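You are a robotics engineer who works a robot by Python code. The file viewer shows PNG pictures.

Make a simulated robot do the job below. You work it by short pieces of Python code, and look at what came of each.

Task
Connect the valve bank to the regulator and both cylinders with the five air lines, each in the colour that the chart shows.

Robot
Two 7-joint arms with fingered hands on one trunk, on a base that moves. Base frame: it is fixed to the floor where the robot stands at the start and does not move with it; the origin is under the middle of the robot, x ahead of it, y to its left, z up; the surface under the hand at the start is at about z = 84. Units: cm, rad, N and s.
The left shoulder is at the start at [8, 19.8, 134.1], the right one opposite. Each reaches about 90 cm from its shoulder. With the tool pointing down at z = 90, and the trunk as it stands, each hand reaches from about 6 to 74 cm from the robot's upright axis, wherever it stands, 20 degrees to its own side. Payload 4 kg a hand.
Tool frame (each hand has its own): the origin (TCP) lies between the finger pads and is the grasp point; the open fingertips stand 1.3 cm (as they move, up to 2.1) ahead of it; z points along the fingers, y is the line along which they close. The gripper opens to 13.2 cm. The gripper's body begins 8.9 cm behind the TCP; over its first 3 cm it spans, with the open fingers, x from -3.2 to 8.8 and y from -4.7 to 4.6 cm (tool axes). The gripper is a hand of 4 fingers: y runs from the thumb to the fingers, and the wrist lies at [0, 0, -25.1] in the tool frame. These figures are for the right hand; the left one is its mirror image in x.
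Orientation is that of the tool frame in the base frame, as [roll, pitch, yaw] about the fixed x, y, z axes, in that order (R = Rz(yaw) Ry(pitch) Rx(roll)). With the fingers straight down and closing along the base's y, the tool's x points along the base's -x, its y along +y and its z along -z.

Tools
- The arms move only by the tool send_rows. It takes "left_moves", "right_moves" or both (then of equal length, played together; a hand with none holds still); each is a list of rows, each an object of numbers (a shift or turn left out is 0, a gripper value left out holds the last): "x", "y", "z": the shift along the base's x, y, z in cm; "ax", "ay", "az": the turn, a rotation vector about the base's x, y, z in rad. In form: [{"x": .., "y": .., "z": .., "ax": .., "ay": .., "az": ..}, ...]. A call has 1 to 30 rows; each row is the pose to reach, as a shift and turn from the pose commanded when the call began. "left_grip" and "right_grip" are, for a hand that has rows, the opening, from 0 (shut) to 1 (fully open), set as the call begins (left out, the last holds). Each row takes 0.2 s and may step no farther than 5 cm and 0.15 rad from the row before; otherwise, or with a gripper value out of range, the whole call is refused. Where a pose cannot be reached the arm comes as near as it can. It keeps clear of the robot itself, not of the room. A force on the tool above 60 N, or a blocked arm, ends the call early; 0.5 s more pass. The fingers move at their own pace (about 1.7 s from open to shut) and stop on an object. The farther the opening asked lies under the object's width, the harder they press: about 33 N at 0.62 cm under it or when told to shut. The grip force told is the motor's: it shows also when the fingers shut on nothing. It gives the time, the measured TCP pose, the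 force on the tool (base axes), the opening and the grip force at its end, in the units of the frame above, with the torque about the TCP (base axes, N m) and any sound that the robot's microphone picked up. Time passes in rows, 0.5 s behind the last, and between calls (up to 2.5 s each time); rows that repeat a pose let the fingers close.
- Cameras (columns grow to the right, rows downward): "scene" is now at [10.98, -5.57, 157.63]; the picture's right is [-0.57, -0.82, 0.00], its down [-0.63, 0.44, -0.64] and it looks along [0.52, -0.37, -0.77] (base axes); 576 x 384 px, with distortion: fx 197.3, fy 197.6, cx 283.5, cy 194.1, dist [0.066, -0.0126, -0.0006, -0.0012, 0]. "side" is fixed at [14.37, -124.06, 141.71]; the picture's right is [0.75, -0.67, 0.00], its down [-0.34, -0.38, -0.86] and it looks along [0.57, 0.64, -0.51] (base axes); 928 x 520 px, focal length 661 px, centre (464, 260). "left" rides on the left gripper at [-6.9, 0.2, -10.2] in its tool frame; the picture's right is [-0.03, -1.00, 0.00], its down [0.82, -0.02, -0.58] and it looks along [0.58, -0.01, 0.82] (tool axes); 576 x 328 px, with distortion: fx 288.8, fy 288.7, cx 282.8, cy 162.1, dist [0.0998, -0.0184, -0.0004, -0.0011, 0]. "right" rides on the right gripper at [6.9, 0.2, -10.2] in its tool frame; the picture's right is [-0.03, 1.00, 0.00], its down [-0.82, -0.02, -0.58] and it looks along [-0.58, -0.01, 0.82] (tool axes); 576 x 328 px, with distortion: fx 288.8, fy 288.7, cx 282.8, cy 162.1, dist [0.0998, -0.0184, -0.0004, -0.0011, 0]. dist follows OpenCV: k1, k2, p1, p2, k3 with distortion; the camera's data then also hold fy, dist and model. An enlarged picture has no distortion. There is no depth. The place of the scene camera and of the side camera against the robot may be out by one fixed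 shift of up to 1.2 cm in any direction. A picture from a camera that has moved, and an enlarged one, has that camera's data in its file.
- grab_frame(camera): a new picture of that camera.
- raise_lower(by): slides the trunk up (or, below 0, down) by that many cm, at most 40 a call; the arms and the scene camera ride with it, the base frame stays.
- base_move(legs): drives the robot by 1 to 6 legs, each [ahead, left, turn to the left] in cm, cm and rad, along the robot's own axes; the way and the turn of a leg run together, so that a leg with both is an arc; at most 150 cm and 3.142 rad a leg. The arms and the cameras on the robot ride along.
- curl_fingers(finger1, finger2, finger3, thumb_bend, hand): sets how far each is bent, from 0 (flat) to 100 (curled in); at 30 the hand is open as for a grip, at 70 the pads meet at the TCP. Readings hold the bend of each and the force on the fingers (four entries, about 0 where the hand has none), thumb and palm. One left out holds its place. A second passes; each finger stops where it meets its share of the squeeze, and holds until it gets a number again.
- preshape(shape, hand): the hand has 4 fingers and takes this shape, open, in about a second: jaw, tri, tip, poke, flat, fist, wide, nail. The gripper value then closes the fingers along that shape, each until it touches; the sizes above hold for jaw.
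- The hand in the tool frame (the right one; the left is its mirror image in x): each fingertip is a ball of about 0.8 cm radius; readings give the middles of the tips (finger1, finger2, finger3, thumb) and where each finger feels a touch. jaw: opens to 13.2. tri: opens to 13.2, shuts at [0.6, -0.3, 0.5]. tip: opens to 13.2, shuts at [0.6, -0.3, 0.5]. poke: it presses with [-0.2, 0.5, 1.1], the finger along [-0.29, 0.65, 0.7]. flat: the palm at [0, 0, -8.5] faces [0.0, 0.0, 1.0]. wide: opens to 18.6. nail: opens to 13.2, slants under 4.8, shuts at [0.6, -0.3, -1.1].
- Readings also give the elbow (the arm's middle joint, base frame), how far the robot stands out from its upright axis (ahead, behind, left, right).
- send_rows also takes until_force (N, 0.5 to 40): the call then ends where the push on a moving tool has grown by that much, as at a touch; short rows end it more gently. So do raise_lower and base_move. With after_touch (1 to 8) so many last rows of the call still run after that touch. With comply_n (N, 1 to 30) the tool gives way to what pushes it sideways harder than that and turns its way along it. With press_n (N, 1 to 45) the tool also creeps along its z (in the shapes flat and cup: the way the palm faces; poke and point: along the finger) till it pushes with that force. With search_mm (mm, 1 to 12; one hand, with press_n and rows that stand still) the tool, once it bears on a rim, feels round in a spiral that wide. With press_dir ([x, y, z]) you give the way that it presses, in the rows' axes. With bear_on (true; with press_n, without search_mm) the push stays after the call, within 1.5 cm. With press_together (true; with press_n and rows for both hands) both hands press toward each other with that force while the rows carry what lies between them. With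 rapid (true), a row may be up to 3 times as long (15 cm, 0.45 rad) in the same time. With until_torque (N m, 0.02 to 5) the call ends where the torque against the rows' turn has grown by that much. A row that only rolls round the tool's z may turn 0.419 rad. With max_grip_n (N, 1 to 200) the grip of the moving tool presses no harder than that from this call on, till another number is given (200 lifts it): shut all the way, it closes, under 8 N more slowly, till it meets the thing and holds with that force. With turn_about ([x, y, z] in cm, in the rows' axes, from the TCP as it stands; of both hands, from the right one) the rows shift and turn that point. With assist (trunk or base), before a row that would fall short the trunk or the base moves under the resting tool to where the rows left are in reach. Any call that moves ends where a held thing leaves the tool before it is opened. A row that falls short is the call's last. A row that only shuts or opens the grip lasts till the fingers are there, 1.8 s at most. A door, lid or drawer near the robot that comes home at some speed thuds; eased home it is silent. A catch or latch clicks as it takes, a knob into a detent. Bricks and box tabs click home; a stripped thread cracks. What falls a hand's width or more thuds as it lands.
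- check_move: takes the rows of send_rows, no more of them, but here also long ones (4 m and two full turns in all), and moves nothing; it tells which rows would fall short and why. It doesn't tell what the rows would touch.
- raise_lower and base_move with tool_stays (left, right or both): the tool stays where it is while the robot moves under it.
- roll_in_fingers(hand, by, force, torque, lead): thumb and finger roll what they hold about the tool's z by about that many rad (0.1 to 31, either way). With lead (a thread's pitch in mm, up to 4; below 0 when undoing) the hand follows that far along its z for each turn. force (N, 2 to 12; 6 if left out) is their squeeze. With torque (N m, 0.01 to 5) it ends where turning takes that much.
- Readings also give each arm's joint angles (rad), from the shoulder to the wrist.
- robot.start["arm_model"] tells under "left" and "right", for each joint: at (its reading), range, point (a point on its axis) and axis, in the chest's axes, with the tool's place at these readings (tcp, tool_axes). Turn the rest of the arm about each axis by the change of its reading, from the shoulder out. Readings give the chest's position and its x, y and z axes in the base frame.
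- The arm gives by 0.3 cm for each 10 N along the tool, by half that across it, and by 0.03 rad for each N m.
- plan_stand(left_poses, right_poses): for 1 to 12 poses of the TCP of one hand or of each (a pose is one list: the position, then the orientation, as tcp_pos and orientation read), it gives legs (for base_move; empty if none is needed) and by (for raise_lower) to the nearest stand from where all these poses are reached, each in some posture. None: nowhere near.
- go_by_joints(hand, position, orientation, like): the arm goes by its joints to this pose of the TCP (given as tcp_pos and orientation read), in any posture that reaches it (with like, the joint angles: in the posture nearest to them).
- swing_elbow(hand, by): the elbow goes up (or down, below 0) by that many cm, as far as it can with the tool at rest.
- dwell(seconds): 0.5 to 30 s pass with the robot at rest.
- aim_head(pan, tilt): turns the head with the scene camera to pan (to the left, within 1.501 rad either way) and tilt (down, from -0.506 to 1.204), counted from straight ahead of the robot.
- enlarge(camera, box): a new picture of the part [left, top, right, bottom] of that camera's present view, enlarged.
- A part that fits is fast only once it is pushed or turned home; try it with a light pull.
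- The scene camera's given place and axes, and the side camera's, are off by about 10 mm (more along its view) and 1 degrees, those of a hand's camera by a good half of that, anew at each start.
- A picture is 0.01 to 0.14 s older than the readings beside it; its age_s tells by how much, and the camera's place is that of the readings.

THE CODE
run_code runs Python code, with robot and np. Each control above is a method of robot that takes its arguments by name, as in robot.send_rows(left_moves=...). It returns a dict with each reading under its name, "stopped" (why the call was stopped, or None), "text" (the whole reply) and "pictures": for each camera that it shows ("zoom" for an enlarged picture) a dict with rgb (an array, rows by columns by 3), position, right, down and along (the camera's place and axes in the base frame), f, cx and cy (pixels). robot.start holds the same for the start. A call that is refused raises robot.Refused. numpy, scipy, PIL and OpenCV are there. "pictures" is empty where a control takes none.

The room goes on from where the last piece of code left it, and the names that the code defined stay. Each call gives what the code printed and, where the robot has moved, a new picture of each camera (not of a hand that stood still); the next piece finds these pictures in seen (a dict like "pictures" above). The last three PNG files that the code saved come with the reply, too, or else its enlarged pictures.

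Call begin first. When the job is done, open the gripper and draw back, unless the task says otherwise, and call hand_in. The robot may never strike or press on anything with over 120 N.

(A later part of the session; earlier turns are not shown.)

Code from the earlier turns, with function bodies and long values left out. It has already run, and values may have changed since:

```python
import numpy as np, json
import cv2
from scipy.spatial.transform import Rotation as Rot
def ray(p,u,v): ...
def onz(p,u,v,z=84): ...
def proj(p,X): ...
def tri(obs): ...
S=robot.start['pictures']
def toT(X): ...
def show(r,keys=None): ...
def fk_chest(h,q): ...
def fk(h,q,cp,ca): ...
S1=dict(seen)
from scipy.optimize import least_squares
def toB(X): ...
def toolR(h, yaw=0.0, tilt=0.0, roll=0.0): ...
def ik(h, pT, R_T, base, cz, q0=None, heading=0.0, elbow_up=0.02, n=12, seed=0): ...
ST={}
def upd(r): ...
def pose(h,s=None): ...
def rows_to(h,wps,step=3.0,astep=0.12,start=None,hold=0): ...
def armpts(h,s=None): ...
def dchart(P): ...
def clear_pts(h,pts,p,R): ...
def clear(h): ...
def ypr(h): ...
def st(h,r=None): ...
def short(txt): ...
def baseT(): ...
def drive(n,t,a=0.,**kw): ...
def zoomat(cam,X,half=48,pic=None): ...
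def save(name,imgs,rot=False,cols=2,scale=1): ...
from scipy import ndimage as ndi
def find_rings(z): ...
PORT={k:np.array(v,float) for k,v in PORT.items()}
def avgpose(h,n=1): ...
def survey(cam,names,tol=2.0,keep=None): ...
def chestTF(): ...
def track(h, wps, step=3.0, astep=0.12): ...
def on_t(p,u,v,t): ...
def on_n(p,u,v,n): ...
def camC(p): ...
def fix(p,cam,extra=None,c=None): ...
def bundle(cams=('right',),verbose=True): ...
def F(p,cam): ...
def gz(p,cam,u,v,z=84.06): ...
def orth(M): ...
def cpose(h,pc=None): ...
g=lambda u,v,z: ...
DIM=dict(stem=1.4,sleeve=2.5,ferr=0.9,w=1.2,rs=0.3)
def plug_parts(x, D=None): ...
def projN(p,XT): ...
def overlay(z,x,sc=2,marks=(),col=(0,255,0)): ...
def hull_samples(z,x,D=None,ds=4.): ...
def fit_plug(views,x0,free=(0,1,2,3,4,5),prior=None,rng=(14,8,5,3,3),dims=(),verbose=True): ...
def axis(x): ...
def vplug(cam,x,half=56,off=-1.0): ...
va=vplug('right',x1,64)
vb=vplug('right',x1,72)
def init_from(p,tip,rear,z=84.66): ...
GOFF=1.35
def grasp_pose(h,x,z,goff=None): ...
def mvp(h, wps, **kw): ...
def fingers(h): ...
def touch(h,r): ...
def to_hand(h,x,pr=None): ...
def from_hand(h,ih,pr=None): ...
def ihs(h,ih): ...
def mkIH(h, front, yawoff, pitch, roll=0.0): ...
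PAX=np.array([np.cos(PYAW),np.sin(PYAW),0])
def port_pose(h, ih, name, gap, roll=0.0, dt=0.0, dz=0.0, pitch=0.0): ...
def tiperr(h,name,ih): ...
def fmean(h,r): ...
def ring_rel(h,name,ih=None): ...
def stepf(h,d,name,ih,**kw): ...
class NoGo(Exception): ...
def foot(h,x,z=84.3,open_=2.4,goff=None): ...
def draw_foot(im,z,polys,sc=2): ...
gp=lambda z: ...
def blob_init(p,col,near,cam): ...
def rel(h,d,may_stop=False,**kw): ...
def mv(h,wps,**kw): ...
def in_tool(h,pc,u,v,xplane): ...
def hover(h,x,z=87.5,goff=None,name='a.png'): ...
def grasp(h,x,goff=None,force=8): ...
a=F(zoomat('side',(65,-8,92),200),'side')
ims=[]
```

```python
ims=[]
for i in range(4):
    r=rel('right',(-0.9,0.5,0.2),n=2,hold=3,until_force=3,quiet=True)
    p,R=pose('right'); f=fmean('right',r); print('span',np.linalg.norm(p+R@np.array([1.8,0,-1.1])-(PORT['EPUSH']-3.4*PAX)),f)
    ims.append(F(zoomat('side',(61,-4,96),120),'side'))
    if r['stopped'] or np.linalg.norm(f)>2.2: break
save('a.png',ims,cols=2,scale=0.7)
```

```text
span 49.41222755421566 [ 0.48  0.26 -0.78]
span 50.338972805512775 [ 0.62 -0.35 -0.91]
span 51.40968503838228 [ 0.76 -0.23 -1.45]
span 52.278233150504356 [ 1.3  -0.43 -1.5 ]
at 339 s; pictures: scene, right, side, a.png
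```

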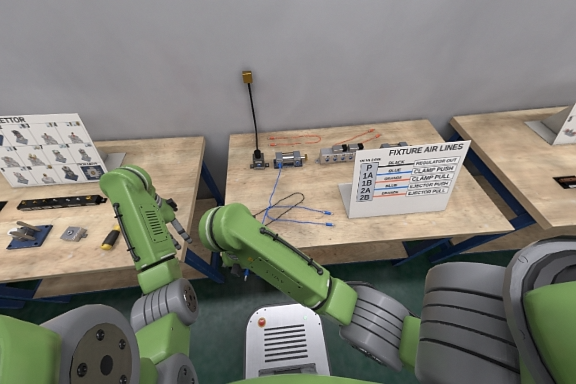

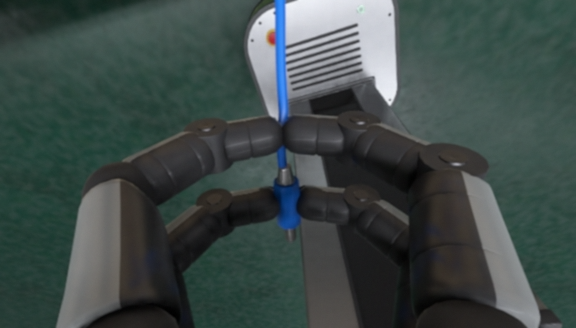

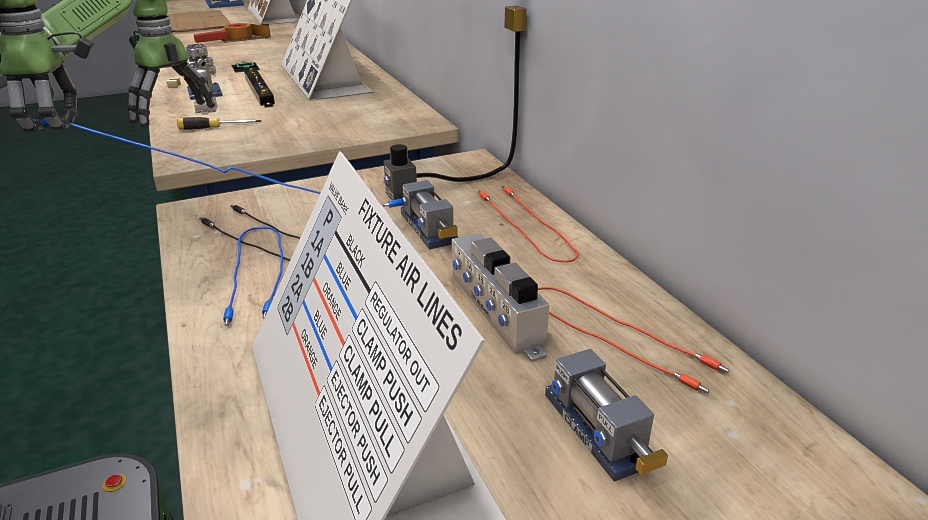

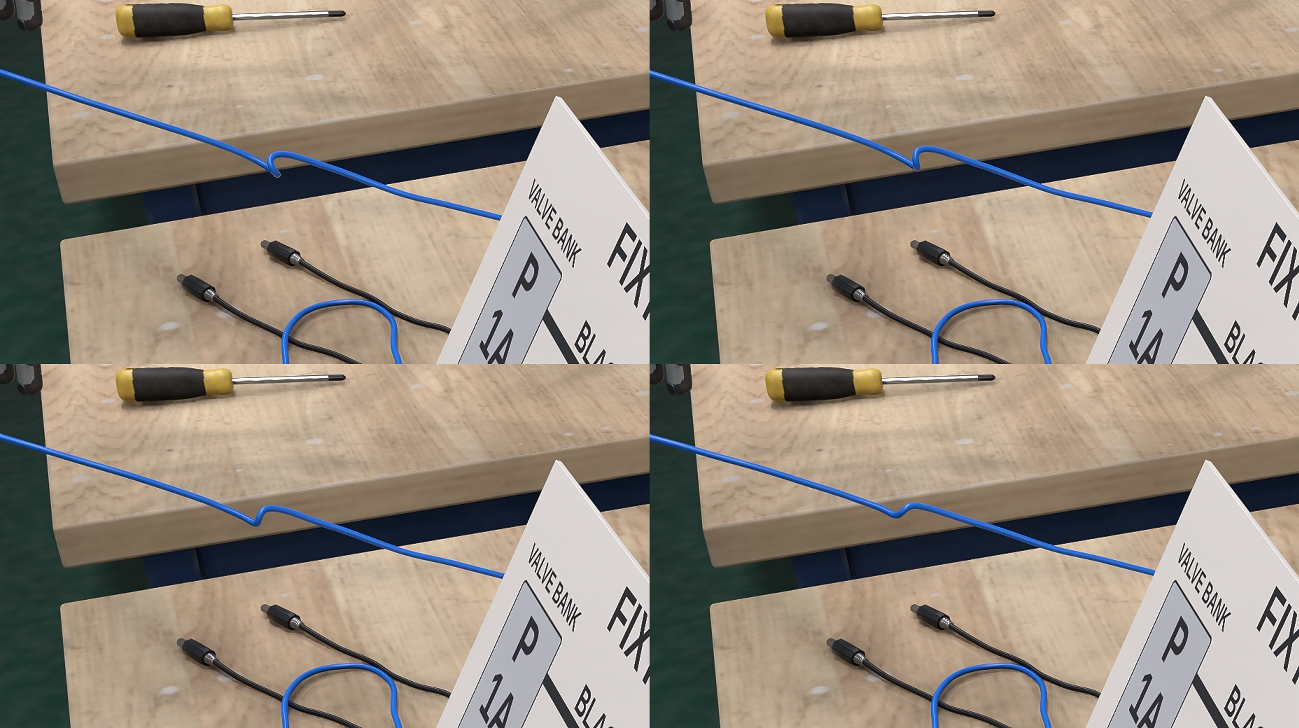

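```python
r=rel('right',(-0.6,0.3,0.1),n=2,hold=3,until_force=3); print(fmean('right',r))
r=mv('right',[((50,-4,106),toolR('right',np.radians(170))),((64,-14,116),toolR('right',np.radians(175))),((68,-18,124),toolR('right',np.radians(175)))],step=2.0)
r=mv('right',[((69,-19,124),toolR('right',np.radians(90))),((70,-20,123),toolR('right',np.radians(15)))],step=2.0); fingers('right')
```

```text
right: p[ 33.49   4.66 106.08] ypr[165.11   0.4    0.03] F[ 2.66  0.23 -0.3 ] w0.14 gf15.8 q[-1.   -0.76  1.68  1.11  1.96  2.75 -1.5 ] clr{'upper': 46.2, 'fore': 47.1, 'hand': 46.3, 'cam': 44.3, 'tips': 44.7} 
[ 2.73 -0.73 -0.76]
right: p[ 67.84 -17.82 123.83] ypr[175.02  -0.29   0.03] F[-0.19 -0.06 -0.2 ] w0.14 gf15.9 q[-0.1   0.65  1.4   0.02  1.87  2.83 -2.65] clr{'upper': 36.7, 'fore': 34.3, 'hand': 22.3, 'cam': 27.2, 'tips': 17.0} 
right: p[ 70.14 -20.07 123.19] ypr[14.93 -0.17 -0.32] F[ 0.31 -0.32  0.7 ] w0.14 gf16.2 q[-0.06  0.72  1.2   0.14  1.82  2.88  0.04] clr{'upper': 34.2, 'fore': 32.2, 'hand': 20.5, 'cam': 24.8, 'tips': 14.8} 
  tips [[1.81, 0.49, -0.96], [-1.82, 0.94, -1.2], [-1.82, -1.08, -1.22], [1.83, -0.98, -0.91]] ff [0.1, 13.7, 14.1, 0.0, 0.1, 0.0] bend [76.0, 74.0, 73.0, 61.0]
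at 352 s; pictures: scene, right, side
```

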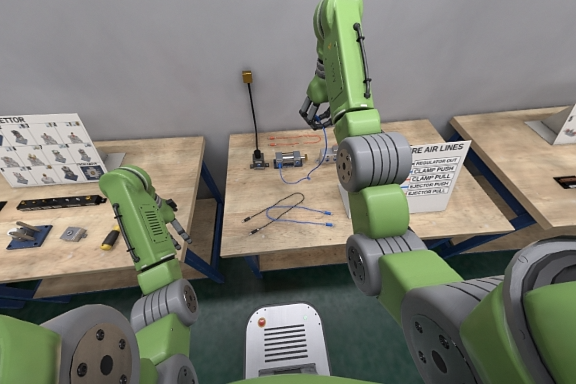

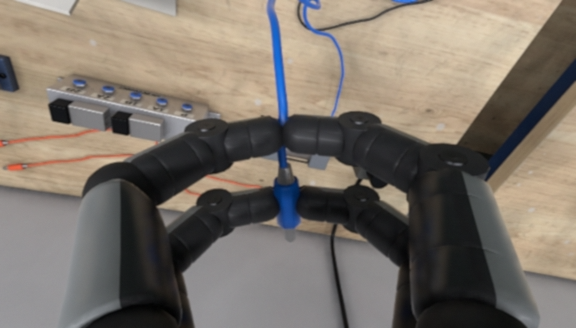

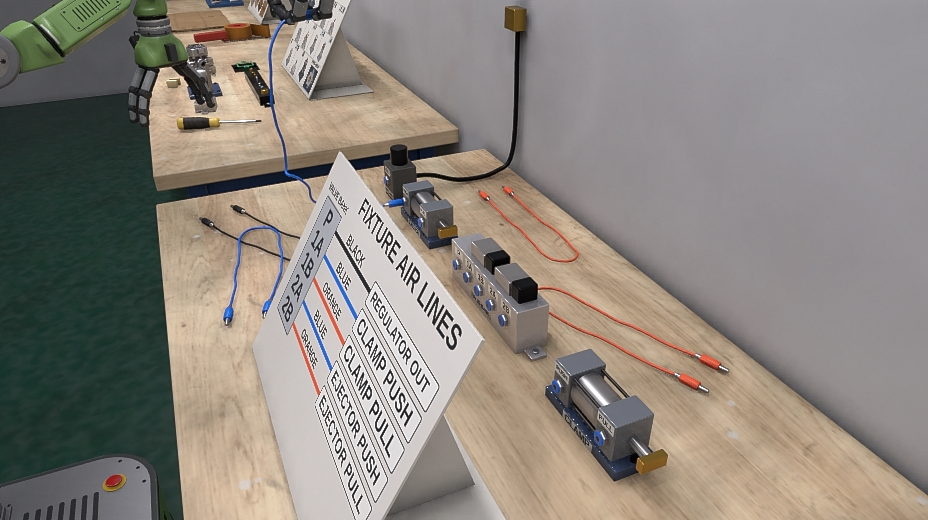

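```python
r=mv('right',[((75,-20,106),toolR('right',np.radians(15)))],step=2.0)
r=drive(24,-20,tool_stays='right'); st('right',r); st('left')
def plug_parts(x,D=None):
    D=D or DIM
    R=Rot.from_euler('ZYX',[x[3],-x[4],x[5]]).as_matrix()
    def ring(s,r,n=24,ph=0.):
        a=ph+np.arange(n)*2*np.pi/n; return np.column_stack([np.full(n,s),r*np.cos(a),r*np.sin(a)])
    ro=D['w']/2/np.cos(np.pi/8)
    parts=dict(stem=np.r_[ring(0,D['rs']),ring(D['stem']-D['ct'],D['rs']),ring(D['stem'],D['rt'])],
      sleeve=np.r_[ring(0,ro*D['kf'],8,np.pi/8),ring(-D['cf'],ro,8,np.pi/8),ring(-D['sleeve']+D['cr'],ro,8,np.pi/8),ring(-D['sleeve'],ro*D['kr'],8,np.pi/8)],
      ferr=np.r_[ring(-D['sleeve'],D['f1']),ring(-D['sleeve']-D['ferr'],D['f2'])])
    return {k:v@R.T+x[:3] for k,v in parts.items()}
DIM.update(ct=0.15,rt=0.18,kf=0.85,cf=0.15,cr=0.25,kr=0.85,f1=0.4,f2=0.27,w=1.17,rs=0.285)
xv=fit_plug([va],np.array([52.02,-3.41,84.66,np.radians(169),-0.06,0]),free=(0,1,3,5),rng=(8,5,3,3),dims=('sleeve','w','cf','kf','cr','kr','f1','f2','ferr'))
xv2=fit_plug([vb],np.array([51.95,-3.26,84.66,np.radians(168.7),-0.06,0]),free=(0,1,3,4,5),rng=(8,5,3,3),dims=('w','kf','kr','rs'))
save('a.png',[overlay(va,xv),overlay(vb,xv2)],cols=1)
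```

```text
right: p[ 74.88 -19.99 105.86] ypr[14.7   0.06  0.03] F[-0.51 -0.06  0.9 ] w0.14 gf15.8 q[-0.05  0.74  0.54  0.56  2.29  2.31  0.52] clr{'upper': 26.3, 'fore': 19.0, 'hand': 11.1, 'cam': 11.9, 'tips': 11.6} 
base [ 22.27 -17.94   0.  ] stopped in leg 1: the robot was blocked (the scanner: something stands in the base's way); the commanded pose is now the measured one
right: p[ 74.84 -19.88 105.95] ypr[14.99  0.23 -0.03] F[1.14 0.37 0.7 ] w0.14 gf15.5 q[-0.37  0.09  1.1   0.82  2.    2.68  0.55] clr{'upper': 18.4, 'fore': 14.8, 'hand': 11.2, 'cam': 12.0, 'tips': 11.7} STOP stopped in leg 1: the robot was blocked (the scanner: something stands in the base's way); the commanded pose is now the measured one
left: p[65.89 16.75 98.87] ypr[-60.44  -0.34  -0.21] F[ 0.41 -0.6  -0.8 ] w13.1 gf0.0 q[ 0.39 -0.3   1.04  1.25  2.04  2.64 -0.97] clr{'upper': 43.7, 'fore': 44.4, 'hand': 46.2, 'cam': 56.0, 'tips': 47.2} 
fit [51.99 -3.44 84.66] [170.54  -3.44  -4.9 ] n 176 med 0.05 {'sleeve': np.float64(2.647), 'w': np.float64(1.157), 'cf': np.float64(0.145), 'kf': np.float64(0.641), 'cr': np.float64(0.18), 'kr': np.float64(0.852), 'f1': np.float64(0.45), 'f2': np.float64(0.043), 'ferr': np.float64(0.792)}
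fit [51.93 -3.25 84.66] [168.86  -4.    -1.29] n 137 med 0.07 {'w': np.float64(1.182), 'kf': np.float64(0.819), 'kr': np.float64(0.83), 'rs': np.float64(0.289)}
at 365 s; pictures: scene, right, left, side, a.png
```

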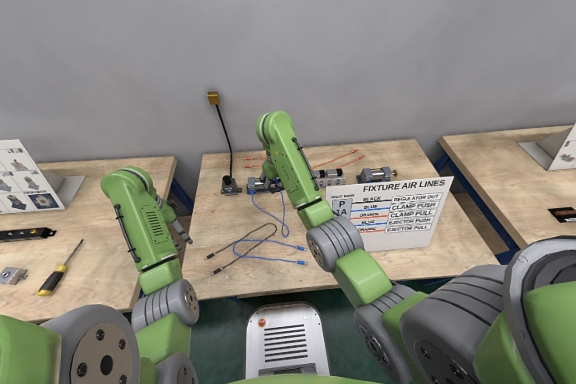

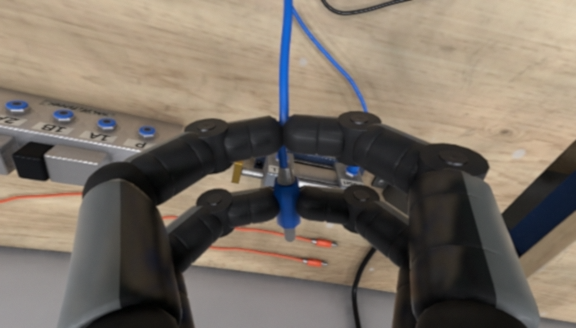

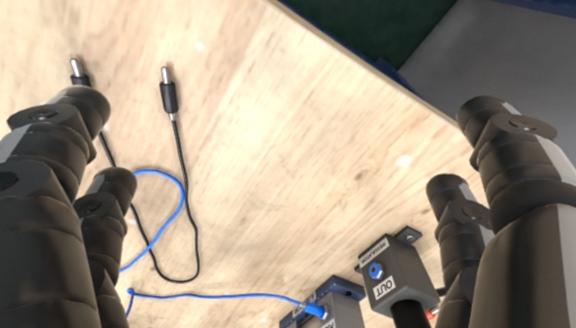

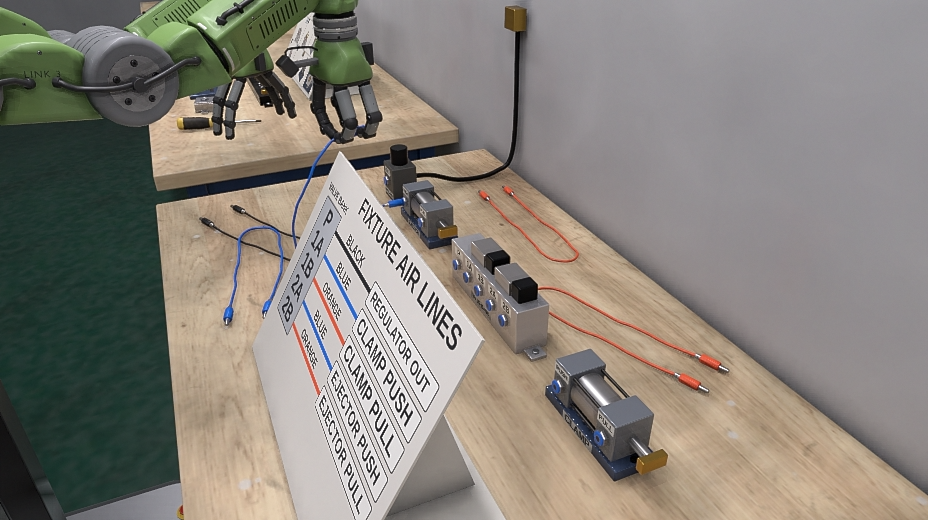

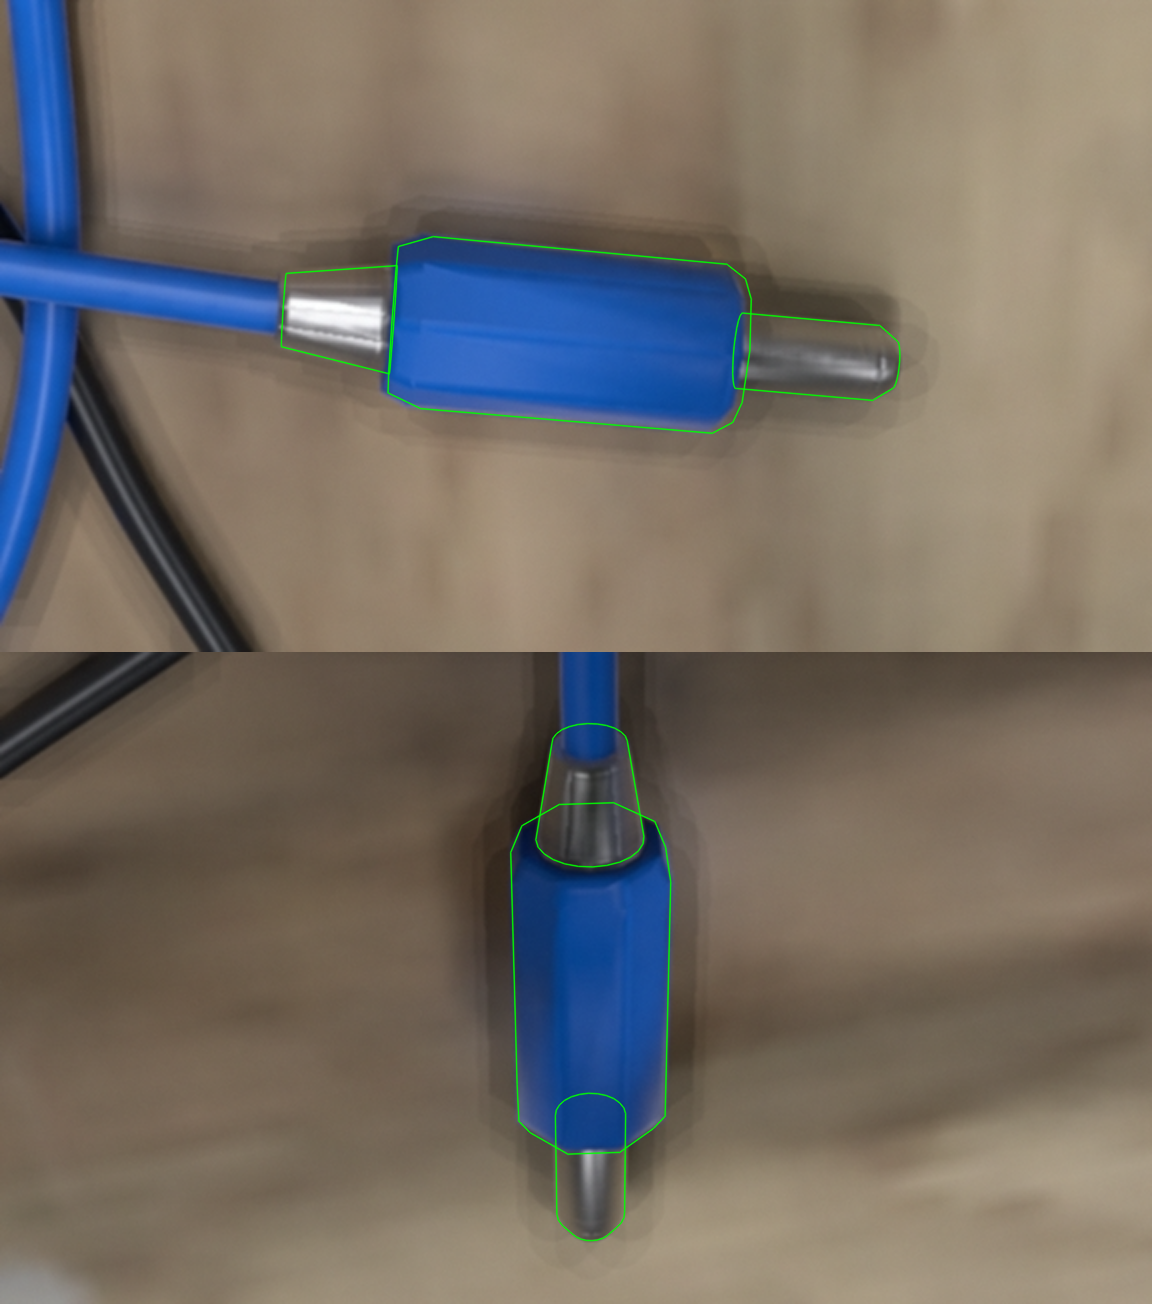

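```python
DIM.update(kf=0.82,cr=0.2,kr=0.84,w=1.175,rs=0.288,sleeve=2.62,stem=1.2)
import inspect
def fit_hand(h,v,pr,y0=None,rng=(16,10,6,4,3,3),zc=-1.2,verbose=True):
    # y = (front x ahead of TCP, lateral at grip, yawoff, pitch, roll); the axis passes z=zc at the front pair
    s=-1 if h=='right' else 1
    def ih_of(y):
        f0,Rp=mkIH(h,(0,0,0),*np.degrees(y[2:5])); d=Rp[:,0]
        return np.array([s*1.8,y[1],zc])+d*y[0],Rp
    y0=np.array([GOFF,0,0,0,0.] if y0 is None else y0,float); y=y0.copy(); sig=np.array([.3,.15,.12,.12,.3])
    lab=cv2.GaussianBlur(cv2.cvtColor(v['rgb'],cv2.COLOR_RGB2LAB).astype(np.float32),(0,0),1.0)*np.array([.6,1.3,1.3],np.float32)
    H,W=v['rgb'].shape[:2]; p,R=pr
    fing=[projN(v,p+R@np.array([s*1.8,sy*1.15,zc]))[0] for sy in(-1,1)]; fr=0.95*v['f']/np.linalg.norm(toT(v['position'])-(p+R@np.array([s*1.8,0,zc])))
    for R_ in rng:
        x=from_hand(h,ih_of(y),pr); M=[]
        for k,a,b,s_,q,nr,wt in hull_samples(v,x,ds=3.):
            if not(3<q[0]<W-3 and 3<q[1]<H-3) or min(np.linalg.norm(q-f) for f in fing)<fr: continue
            if k=='ferr' and abs(nr[1])>0.7: continue
            o=np.arange(-R_,R_+.01,.5); P=q+o[:,None]*nr
            prf=np.stack([ndi.map_coordinates(lab[...,c],[P[:,1],P[:,0]],order=1,mode='nearest') for c in range(3)],1)
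            gd=np.linalg.norm(np.gradient(prf,.5,axis=0),axis=1); j=np.argmax(gd*np.exp(-.5*(o/(R_*.9))**2))
            if gd[j]>1.5 and 0<j<len(o)-1: M.append((k,a,b,s_,P[j],nr,np.sqrt(wt)*min(1,gd[j]/5)))
        def res(yy):
            uv={k:projN(v,V) for k,V in plug_parts(from_hand(h,ih_of(yy),pr)).items()}
            return np.r_[[w*((uv[k][a]*(1-s_)+uv[k][b]*s_-q)@nr) for k,a,b,s_,q,nr,w in M],(yy-y0)/sig]
        so=least_squares(res,y,loss='cauchy',f_scale=max(1,R_/4),x_scale=0.01); y=so.x
    ih=ih_of(y)
    if verbose: print(ihs(h,ih),'n',len(M),'med %.2f'%np.median(np.abs(so.fun)))
    return ih,y
def measure(h,y0=None,name='a.png'):
    pc=robot.grab_frame(camera=h)['pictures'][h]; pr=cpose(h,pc); s=-1 if h=='right' else 1
    v=F(zoomat(h,pr[0]+pr[1]@np.array([s*1.9,0,-1.2]),90,pc),h)
    ih,y=fit_hand(h,v,pr,y0); im=overlay(v,from_hand(h,ih,pr))
    if name: save(name,[im])
    return ih,y,im
r=mv('right',[((73,-17,97),toolR('right',np.radians(50)))],step=2.0)
IH,yh,im=measure('right')
r=mv('left',[((73,8,99),toolR('left',-np.pi/2,0.3)),((74,0,97),toolR('left',-np.pi/2,0.6))])
x0=from_hand('right',IH); v2=vplug('left',x0,56,off=-0.5)
p,R=cpose('right'); tips=[p+R@np.array(t) for t in ST['right_fingertips']]
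save('a.png',[im,overlay(v2,x0,marks=tips)],cols=1)
```

```text
right: p[ 72.9  -17.06  96.87] ypr[49.89  0.    0.26] F[-0.63 -0.31  0.6 ] w0.14 gf16.0 q[-0.44  0.05  0.92  0.86  2.3   2.31  0.3 ] clr{'upper': 18.7, 'fore': 12.4, 'hand': 12.8, 'cam': 9.7, 'tips': 14.4} 
in hand: front [-3.13  0.04 -1.23] tip [-4.33  0.09 -1.25] yawoff 2.2 pitch 1.1 n 102 med 0.58
left: p[74.05 -0.02 97.01] ypr[-89.66  34.43  -0.38] F[-0.16 -0.16 -0.6 ] w13.1 gf0.1 q[ 0.27  0.06  0.67  1.09  2.79  2.48 -1.05] clr{'upper': 41.3, 'fore': 41.5, 'hand': 35.3, 'cam': 45.7, 'tips': 32.2}
at 375 s; pictures: scene, right, left, side, a.png
```

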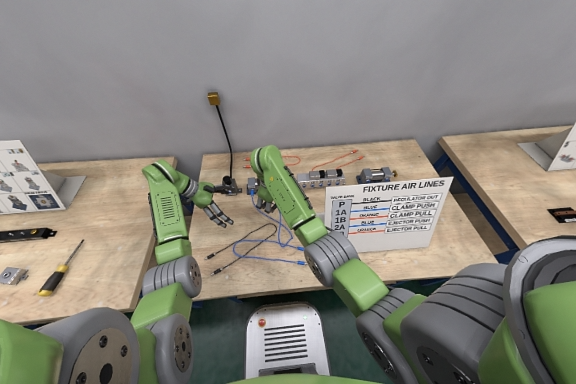

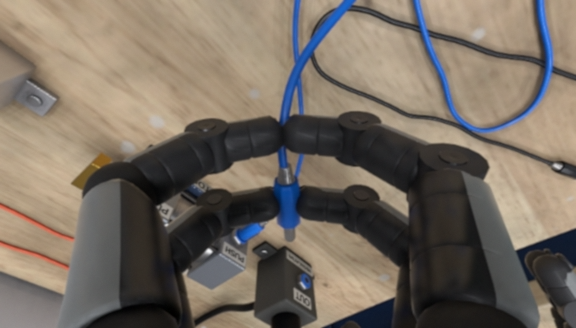

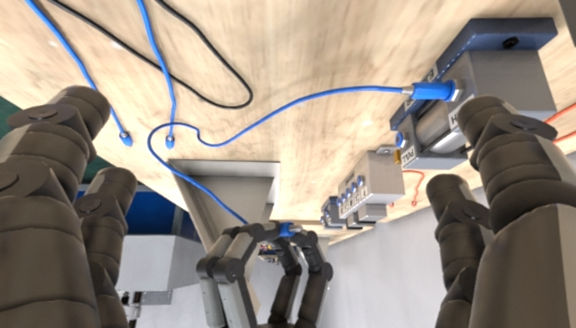

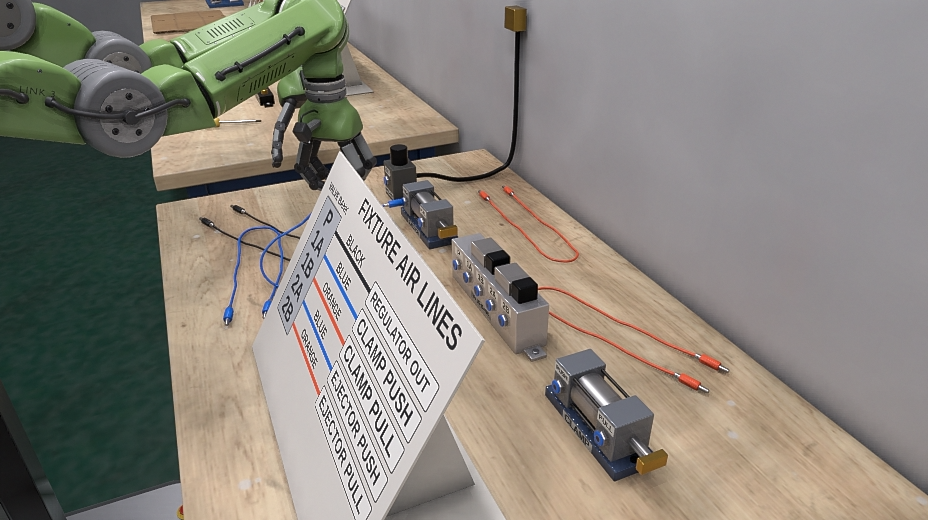

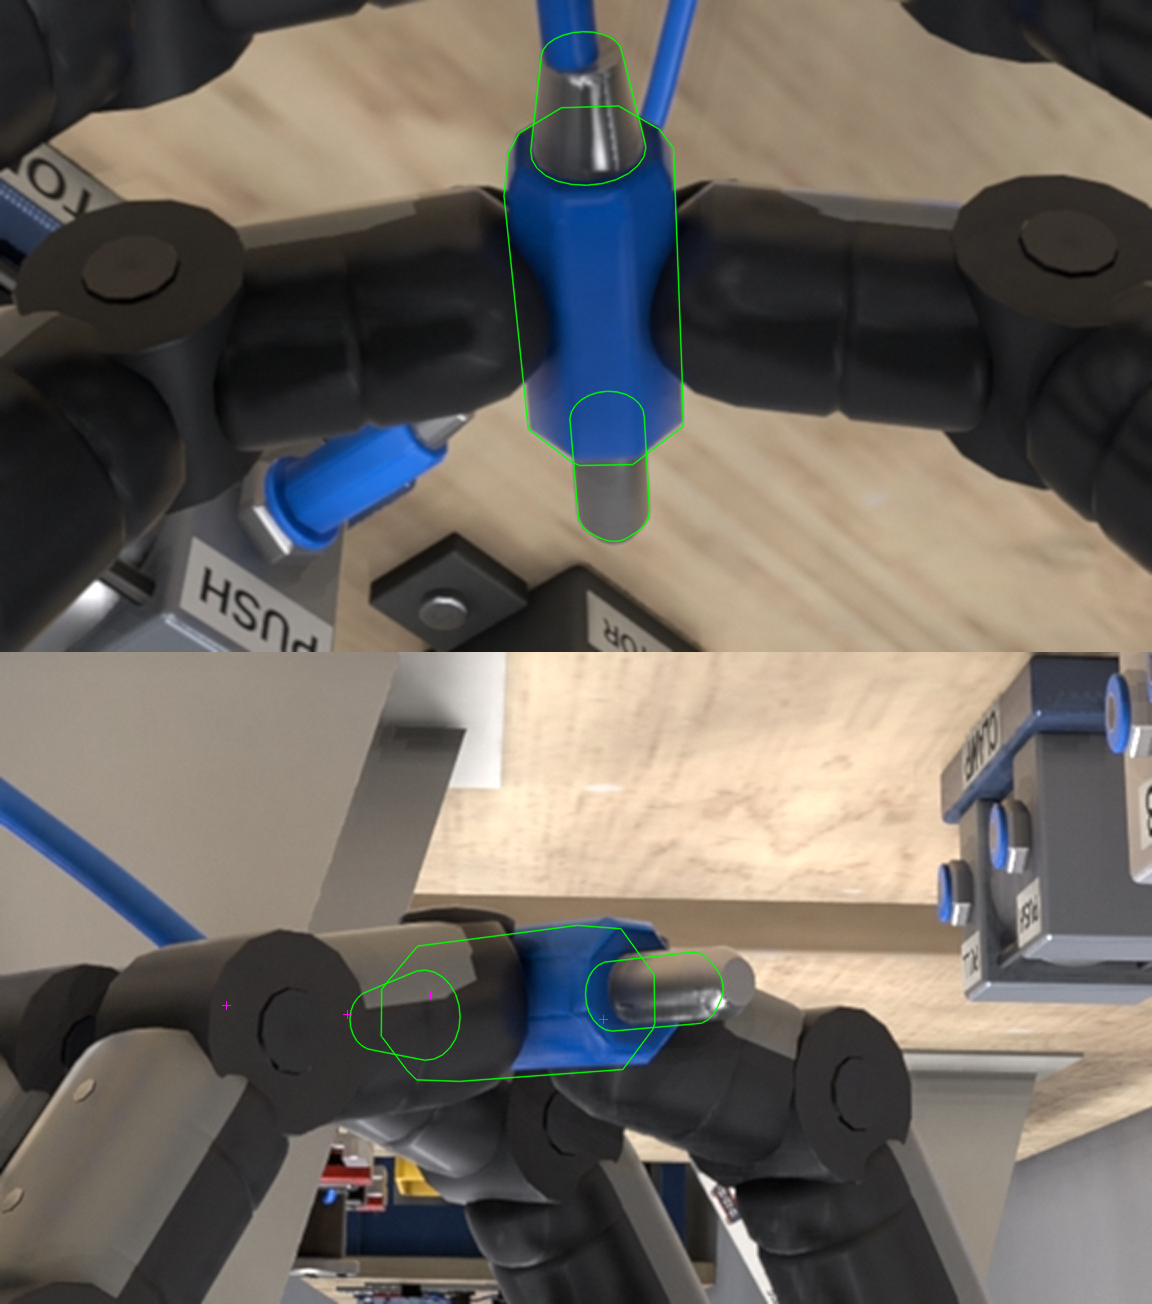

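```python
r=mv('left',[((70,14,101),toolR('left',-np.pi/2,0.2)),((62,20,99),toolR('left',-0.8,0))],quiet=True)
def up_all(h,by=15):
    left=ST['trunk travel left (down, up)'][1]
    if left>0.8: upd(robot.raise_lower(by=left-0.3,tool_stays=h))
    r=upd(robot.swing_elbow(hand=h,by=by)); st(h,r); print('chest z',ST['chest position'][2])
r=mv('right',[((79,-20,92),toolR('right',0))],step=1.5)
up_all('right')
pp,RR=port_pose('right',IH,'2A',2.5); print(pp,track('right',[(pp+[0,12,2],RR),(pp,RR)]))
```

```text
right: p[ 78.99 -19.99  92.14] ypr[-0.08  0.06  0.26] F[ 0.22 -0.35 -0.7 ] w0.14 gf16.2 q[-0.34  0.36  0.49  0.84  2.44  2.07  1.22] clr{'upper': 14.5, 'fore': 7.7, 'hand': 12.5, 'cam': 13.6, 'tips': 13.3} 
right: p[ 79.05 -19.9   92.19] ypr[0.03 0.   0.03] F[-0.32  0.    0.1 ] w0.14 gf15.7 q[-0.34  0.3   1.    0.1   2.64  1.67  1.41] clr{'upper': 18.1, 'fore': 10.0, 'hand': 12.6, 'cam': 13.7, 'tips': 13.4} 
chest z 143.3
[ 79.59 -44.45  86.9 ] ({'upper': 15.5, 'fore': 0.6, 'hand': 5.5, 'cam': 5.7, 'tips': 1.8}, array([0.14, 0.33, 0.87, 0.06, 2.7 , 1.52, 1.02]))
at 385 s; pictures: scene, right, left, side
```

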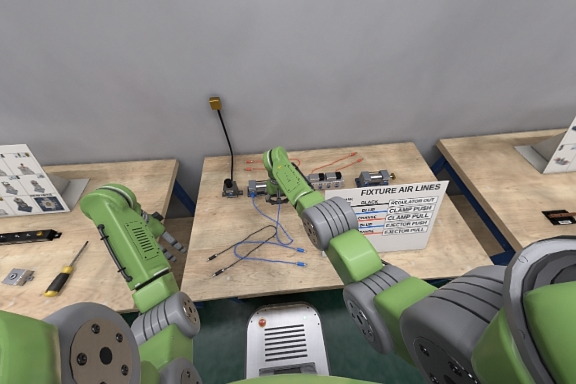

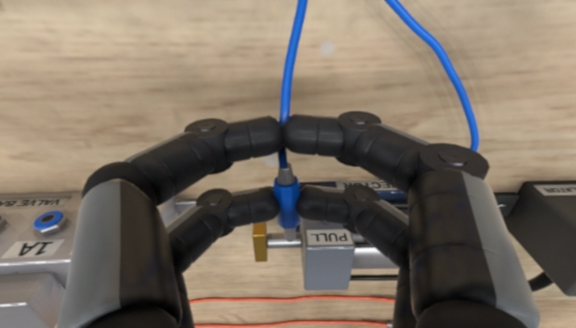

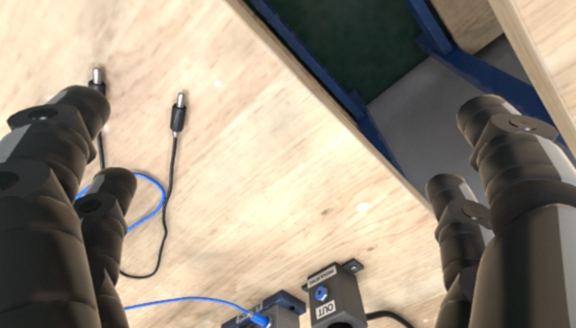

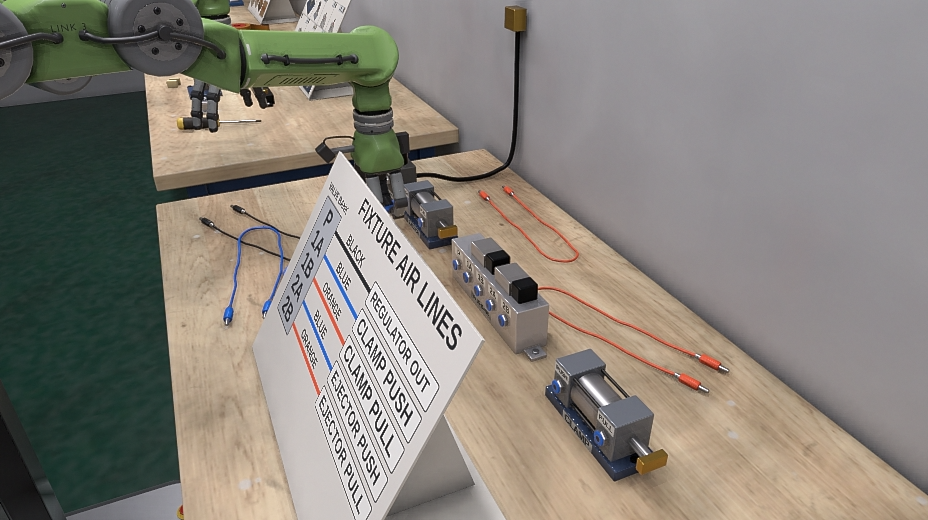

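```python
sdp=F(robot.grab_frame(camera='side')['pictures']['side'],'side')
za=F(robot.enlarge(camera='side',box=[300,125,380,170])['pictures']['zoom'],'side'); zb=F(robot.enlarge(camera='side',box=[444,318,524,363])['pictures']['zoom'],'side')
print(gz(S['right'],'right',195,147),gz(S['right'],'right',176,261),gz(S1['right'],'right',325,193))
for t_ in (-34.5,-35.5): print(on_t(sdp,341,152,t_))
for t_ in (-77.5,-78.5): print(on_t(sdp,484,340,t_))
save('a.png',[za,zb],scale=0.6)
def clear_pts(h,pts,p,R):
    seg=lambda a,b:np.linspace(a,b,25)
    sx=1 if h=='right' else -1
    return dict(upper=round(float(min(dchart(np.r_[seg(pts[1],pts[2]),seg(pts[2],pts[4]+(pts[4]-pts[5])*0.3)]).min()-5.5,dchart(pts[2:4]).min()-7.5)),1),fore=round(float(dchart(seg(pts[4],pts[5])).min()-3.7),1),
      hand=round(float(dchart(seg(pts[5],p-9*R[:,2])).min()-5.5),1),cam=round(float(dchart(p+R@np.array([7.5*sx,0,-11])).min()-2.5),1),tips=round(float(dchart(seg(p-9*R[:,2],p-1*R[:,2])).min()-3.5),1))
```

```text
[ 54.76 -35.5   84.06] [ 74.06 -35.55  84.06] [ 55.37 -35.45  84.06]
[ 70.12 -34.5  110.04]
[ 69.89 -35.5  110.44]
[ 69.76 -77.5  110.5 ]
[ 69.27 -78.5  111.36]
at 385 s; pictures: a.png
```

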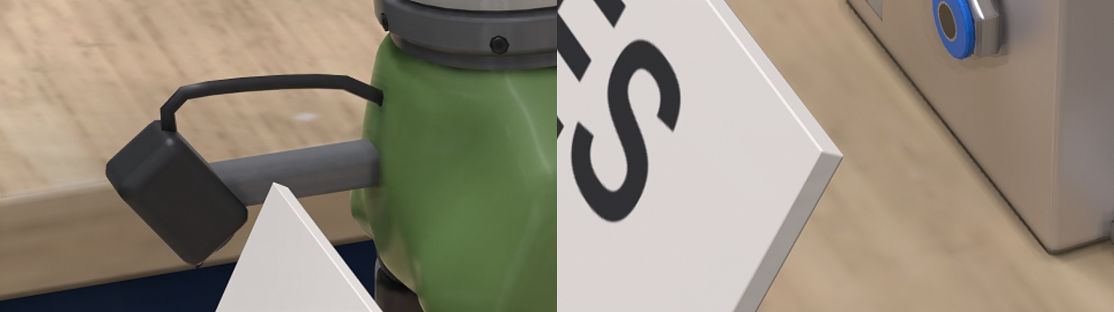

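```python
def dchart(P):
    P=np.atleast_2d(P); dt=np.maximum(0,np.maximum(P[:,1]+35.3,-77.8-P[:,1]))
    a=np.array([55.0,84]);b=np.array([69.8,110.6]);c=np.array([74.,84])
    def ds(a,b):
        Q=P[:,[0,2]];u=np.clip((Q-a)@(b-a)/((b-a)@(b-a)),0,1);return np.linalg.norm(Q-a-u[:,None]*(b-a),axis=1)
    return np.hypot(np.minimum(ds(a,b),ds(a,c)),dt)
def evalst(h,p,R,base,cz=143.2,heading=0.,q0=None):
    e,q,pts=ik(h,p,R,base,cz,q0=q0 if q0 is not None else [0,0.4,0.7,0.1,2.7,1.5,1.0],heading=heading,n=1,elbow_up=0.05)[0]
    return round(e,2),q,clear_pts(h,pts,np.array(p),R)
for bn,bt in ((22.3,-18),(21,-18),(20,-18),(22.3,-10),(22.3,-6)):
    print(bn,bt)
    for gap in (1.5,-1.5):
        print('   ',gap,evalst('right',*port_pose('right',IH,'2A',gap),(bn,bt)))
```

```text
22.3 -18
    1.5 (np.float64(0.0), array([0.13, 0.41, 0.79, 0.05, 2.7 , 1.51, 1.04]), {'upper': 11.7, 'fore': 1.2, 'hand': 5.8, 'cam': 6.7, 'tips': 4.2})
    -1.5 (np.float64(0.0), array([0.13, 0.68, 0.46, 0.05, 2.73, 1.44, 1.07]), {'upper': 10.0, 'fore': 2.9, 'hand': 8.8, 'cam': 9.3, 'tips': 6.9})
21 -18
    1.5 (np.float64(0.0), array([0.13, 0.51, 0.66, 0.05, 2.71, 1.49, 1.05]), {'upper': 11.9, 'fore': 1.4, 'hand': 5.8, 'cam': 6.7, 'tips': 4.2})
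    -1.5 (np.float64(0.0), array([0.12, 0.87, 0.22, 0.05, 2.75, 1.38, 1.1 ]), {'upper': 10.6, 'fore': 3.5, 'hand': 8.8, 'cam': 9.3, 'tips': 6.9})
20 -18
    1.5 (np.float64(0.0), array([0.13, 0.61, 0.55, 0.05, 2.72, 1.46, 1.06]), {'upper': 12.0, 'fore': 1.6, 'hand': 5.8, 'cam': 6.7, 'tips': 4.2})
    -1.5 (np.float64(0.05), array([ 0.12,  1.07, -0.21,  0.31,  2.74,  1.41,  1.09]), {'upper': 10.3, 'fore': 3.2, 'hand': 8.7, 'cam': 9.3, 'tips': 6.9})
22.3 -10
    1.5 (np.float64(0.0), array([0.28, 0.55, 0.62, 0.05, 2.71, 1.48, 0.9 ]), {'upper': 11.3, 'fore': 1.6, 'hand': 5.8, 'cam': 6.7, 'tips': 4.2})
    -1.5 (np.float64(0.0), array([0.27, 0.95, 0.12, 0.05, 2.76, 1.35, 0.97]), {'upper': 10.5, 'fore': 4.0, 'hand': 8.8, 'cam': 9.3, 'tips': 6.9})
22.3 -6
    1.5 (np.float64(0.0), array([0.35, 0.67, 0.47, 0.05, 2.72, 1.44, 0.85]), {'upper': 11.1, 'fore': 1.9, 'hand': 5.8, 'cam': 6.7, 'tips': 4.2})
    -1.5 (np.float64(0.39), array([ 0.34,  1.07, -0.21,  0.33,  2.73,  1.42,  0.87]), {'upper': 9.7, 'fore': 3.2, 'hand': 8.4, 'cam': 9.3, 'tips': 6.9})
at 385 s; pictures: none, as the robot has not moved
```

```python
for bt in (-12,-6,-2):
  for roll in (-0.45,-0.55):
    print(bt,roll)
    for gap in (2.5,-1.5):
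        print('   ',gap,evalst('right',*port_pose('right',IH,'2A',gap,roll=roll),(22.3,bt)))
```

```text
-12 -0.45
    2.5 (np.float64(0.0), array([0.05, 0.37, 0.77, 0.05, 2.24, 1.47, 1.31]), {'upper': 11.9, 'fore': -0.4, 'hand': 4.9, 'cam': 6.4, 'tips': 3.3})
    -1.5 (np.float64(0.0), array([0.04, 0.79, 0.27, 0.05, 2.26, 1.37, 1.39]), {'upper': 9.4, 'fore': 2.0, 'hand': 8.9, 'cam': 9.9, 'tips': 6.9})
-12 -0.55
    2.5 (np.float64(0.0), array([0.01, 0.41, 0.7 , 0.05, 2.13, 1.48, 1.39]), {'upper': 11.6, 'fore': 0.3, 'hand': 5.6, 'cam': 6.6, 'tips': 3.3})
    -1.5 (np.float64(0.0), array([ 0.01,  1.11, -0.21,  0.1 ,  2.15,  1.3 ,  1.56]), {'upper': 9.9, 'fore': 3.2, 'hand': 9.0, 'cam': 10.1, 'tips': 6.9})
-6 -0.45
    2.5 (np.float64(0.0), array([0.17, 0.42, 0.71, 0.05, 2.26, 1.4 , 1.24]), {'upper': 12.3, 'fore': 0.3, 'hand': 4.9, 'cam': 6.4, 'tips': 3.3})
    -1.5 (np.float64(0.01), array([0.15, 0.94, 0.07, 0.05, 2.28, 1.26, 1.36]), {'upper': 10.3, 'fore': 3.1, 'hand': 8.9, 'cam': 9.9, 'tips': 6.9})
-6 -0.55
    2.5 (np.float64(0.0), array([0.13, 0.44, 0.67, 0.05, 2.15, 1.4 , 1.33]), {'upper': 12.3, 'fore': 1.3, 'hand': 5.6, 'cam': 6.6, 'tips': 3.3})
    -1.5 (np.float64(0.01), array([ 0.12,  1.06, -0.21,  0.21,  2.16,  1.3 ,  1.44]), {'upper': 10.1, 'fore': 3.3, 'hand': 9.0, 'cam': 10.1, 'tips': 6.9})
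-2 -0.45
    2.5 (np.float64(0.0), array([0.24, 0.49, 0.63, 0.05, 2.27, 1.34, 1.19]), {'upper': 12.7, 'fore': 0.9, 'hand': 4.9, 'cam': 6.4, 'tips': 3.3})
    -1.5 (np.float64(0.13), array([ 0.23,  1.03, -0.21,  0.32,  2.28,  1.3 ,  1.25]), {'upper': 10.2, 'fore': 2.8, 'hand': 8.7, 'cam': 9.9, 'tips': 6.9})
-2 -0.55
    2.5 (np.float64(0.0), array([0.2 , 0.5 , 0.6 , 0.05, 2.16, 1.34, 1.29]), {'upper': 12.9, 'fore': 2.0, 'hand': 5.6, 'cam': 6.6, 'tips': 3.3})
    -1.5 (np.float64(0.33), array([ 0.19,  1.01, -0.21,  0.33,  2.16,  1.31,  1.34]), {'upper': 10.5, 'fore': 3.4, 'hand': 9.0, 'cam': 10.1, 'tips': 6.9})
at 385 s; pictures: none, as the robot has not moved
```

```python
r=drive(22.0,-10,tool_stays='right'); st('right',r)
r=mv('right',[((80.3,-30,92),None)],step=1.5,until_force=6)
up_all('right')
r=mv('right',[((80.6,-44.5,91),None)],step=1.5,until_force=6)
up_all('right')
r=mv('left',[((68,10,104),toolR('left',-np.pi/2,0.3)),((70,-4,106.5),toolR('left',-np.pi/2,0.6))])
def gapview():
    z=F(zoomat('left',(70,-42,113),64),'left'); pts=armpts('right')
    im=overlay(z,None,marks=[(69.8,-35.5,110.5),(69.8,-77.5,110.5)]+list(np.linspace(pts[4],pts[5],8))); return im[::-1,::-1],z
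im,zg=gapview(); save('a.png',[im])
```

```text
base [21.58 -9.65 -0.  ] None
right: p[ 78.99 -20.14  92.45] ypr[ 0.03 -0.    0.09] F[ 0.33  1.89 -0.4 ] w0.14 gf15.4 q[-0.19  0.18  1.12  0.13  2.62  1.71  1.24] clr{'upper': 17.4, 'fore': 12.3, 'hand': 12.3, 'cam': 13.4, 'tips': 15.0} 
right: p[ 80.41 -30.14  92.09] ypr[ 0.03 -0.    0.21] F[-0.7  -0.44 -0.2 ] w0.14 gf16.1 q[0.01 0.19 1.03 0.26 2.59 1.79 1.  ] clr{'upper': 14.0, 'fore': 5.6, 'hand': 6.3, 'cam': 5.7, 'tips': 8.8} 
right: p[ 80.27 -29.99  91.68] ypr[0.09 0.06 0.26] F[ 0.23  0.6  -0.4 ] w0.14 gf15.9 q[0.01 0.21 1.05 0.17 2.62 1.72 1.03] clr{'upper': 14.5, 'fore': 5.7, 'hand': 6.2, 'cam': 5.8, 'tips': 8.4} 
chest z 142.94
right: p[ 80.77 -44.67  91.29] ypr[0.09 0.06 0.26] F[0.48 0.79 0.1 ] w0.14 gf16.1 q[0.29 0.36 0.85 0.25 2.61 1.75 0.74] clr{'upper': 11.9, 'fore': 3.8, 'hand': 5.5, 'cam': 4.6, 'tips': 7.2} 
right: p[ 80.75 -44.65  91.25] ypr[ 0.03 -0.11  0.15] F[-0.04 -0.54  0.5 ] w0.14 gf15.5 q[0.29 0.38 0.85 0.17 2.63 1.68 0.77] clr{'upper': 12.5, 'fore': 3.9, 'hand': 5.3, 'cam': 4.6, 'tips': 7.2} 
chest z 142.83
left: p[ 70.07  -3.88 106.38] ypr[-89.95  34.38  -0.03] F[-0.03  0.1  -0.5 ] w13.1 gf0.0 q[ 0.01 -0.2   0.96  1.26  2.78  2.54 -0.76] clr{'upper': 45.6, 'fore': 44.3, 'hand': 31.1, 'cam': 41.3, 'tips': 28.5}
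at 406 s; pictures: scene, right, left, side, a.png
```

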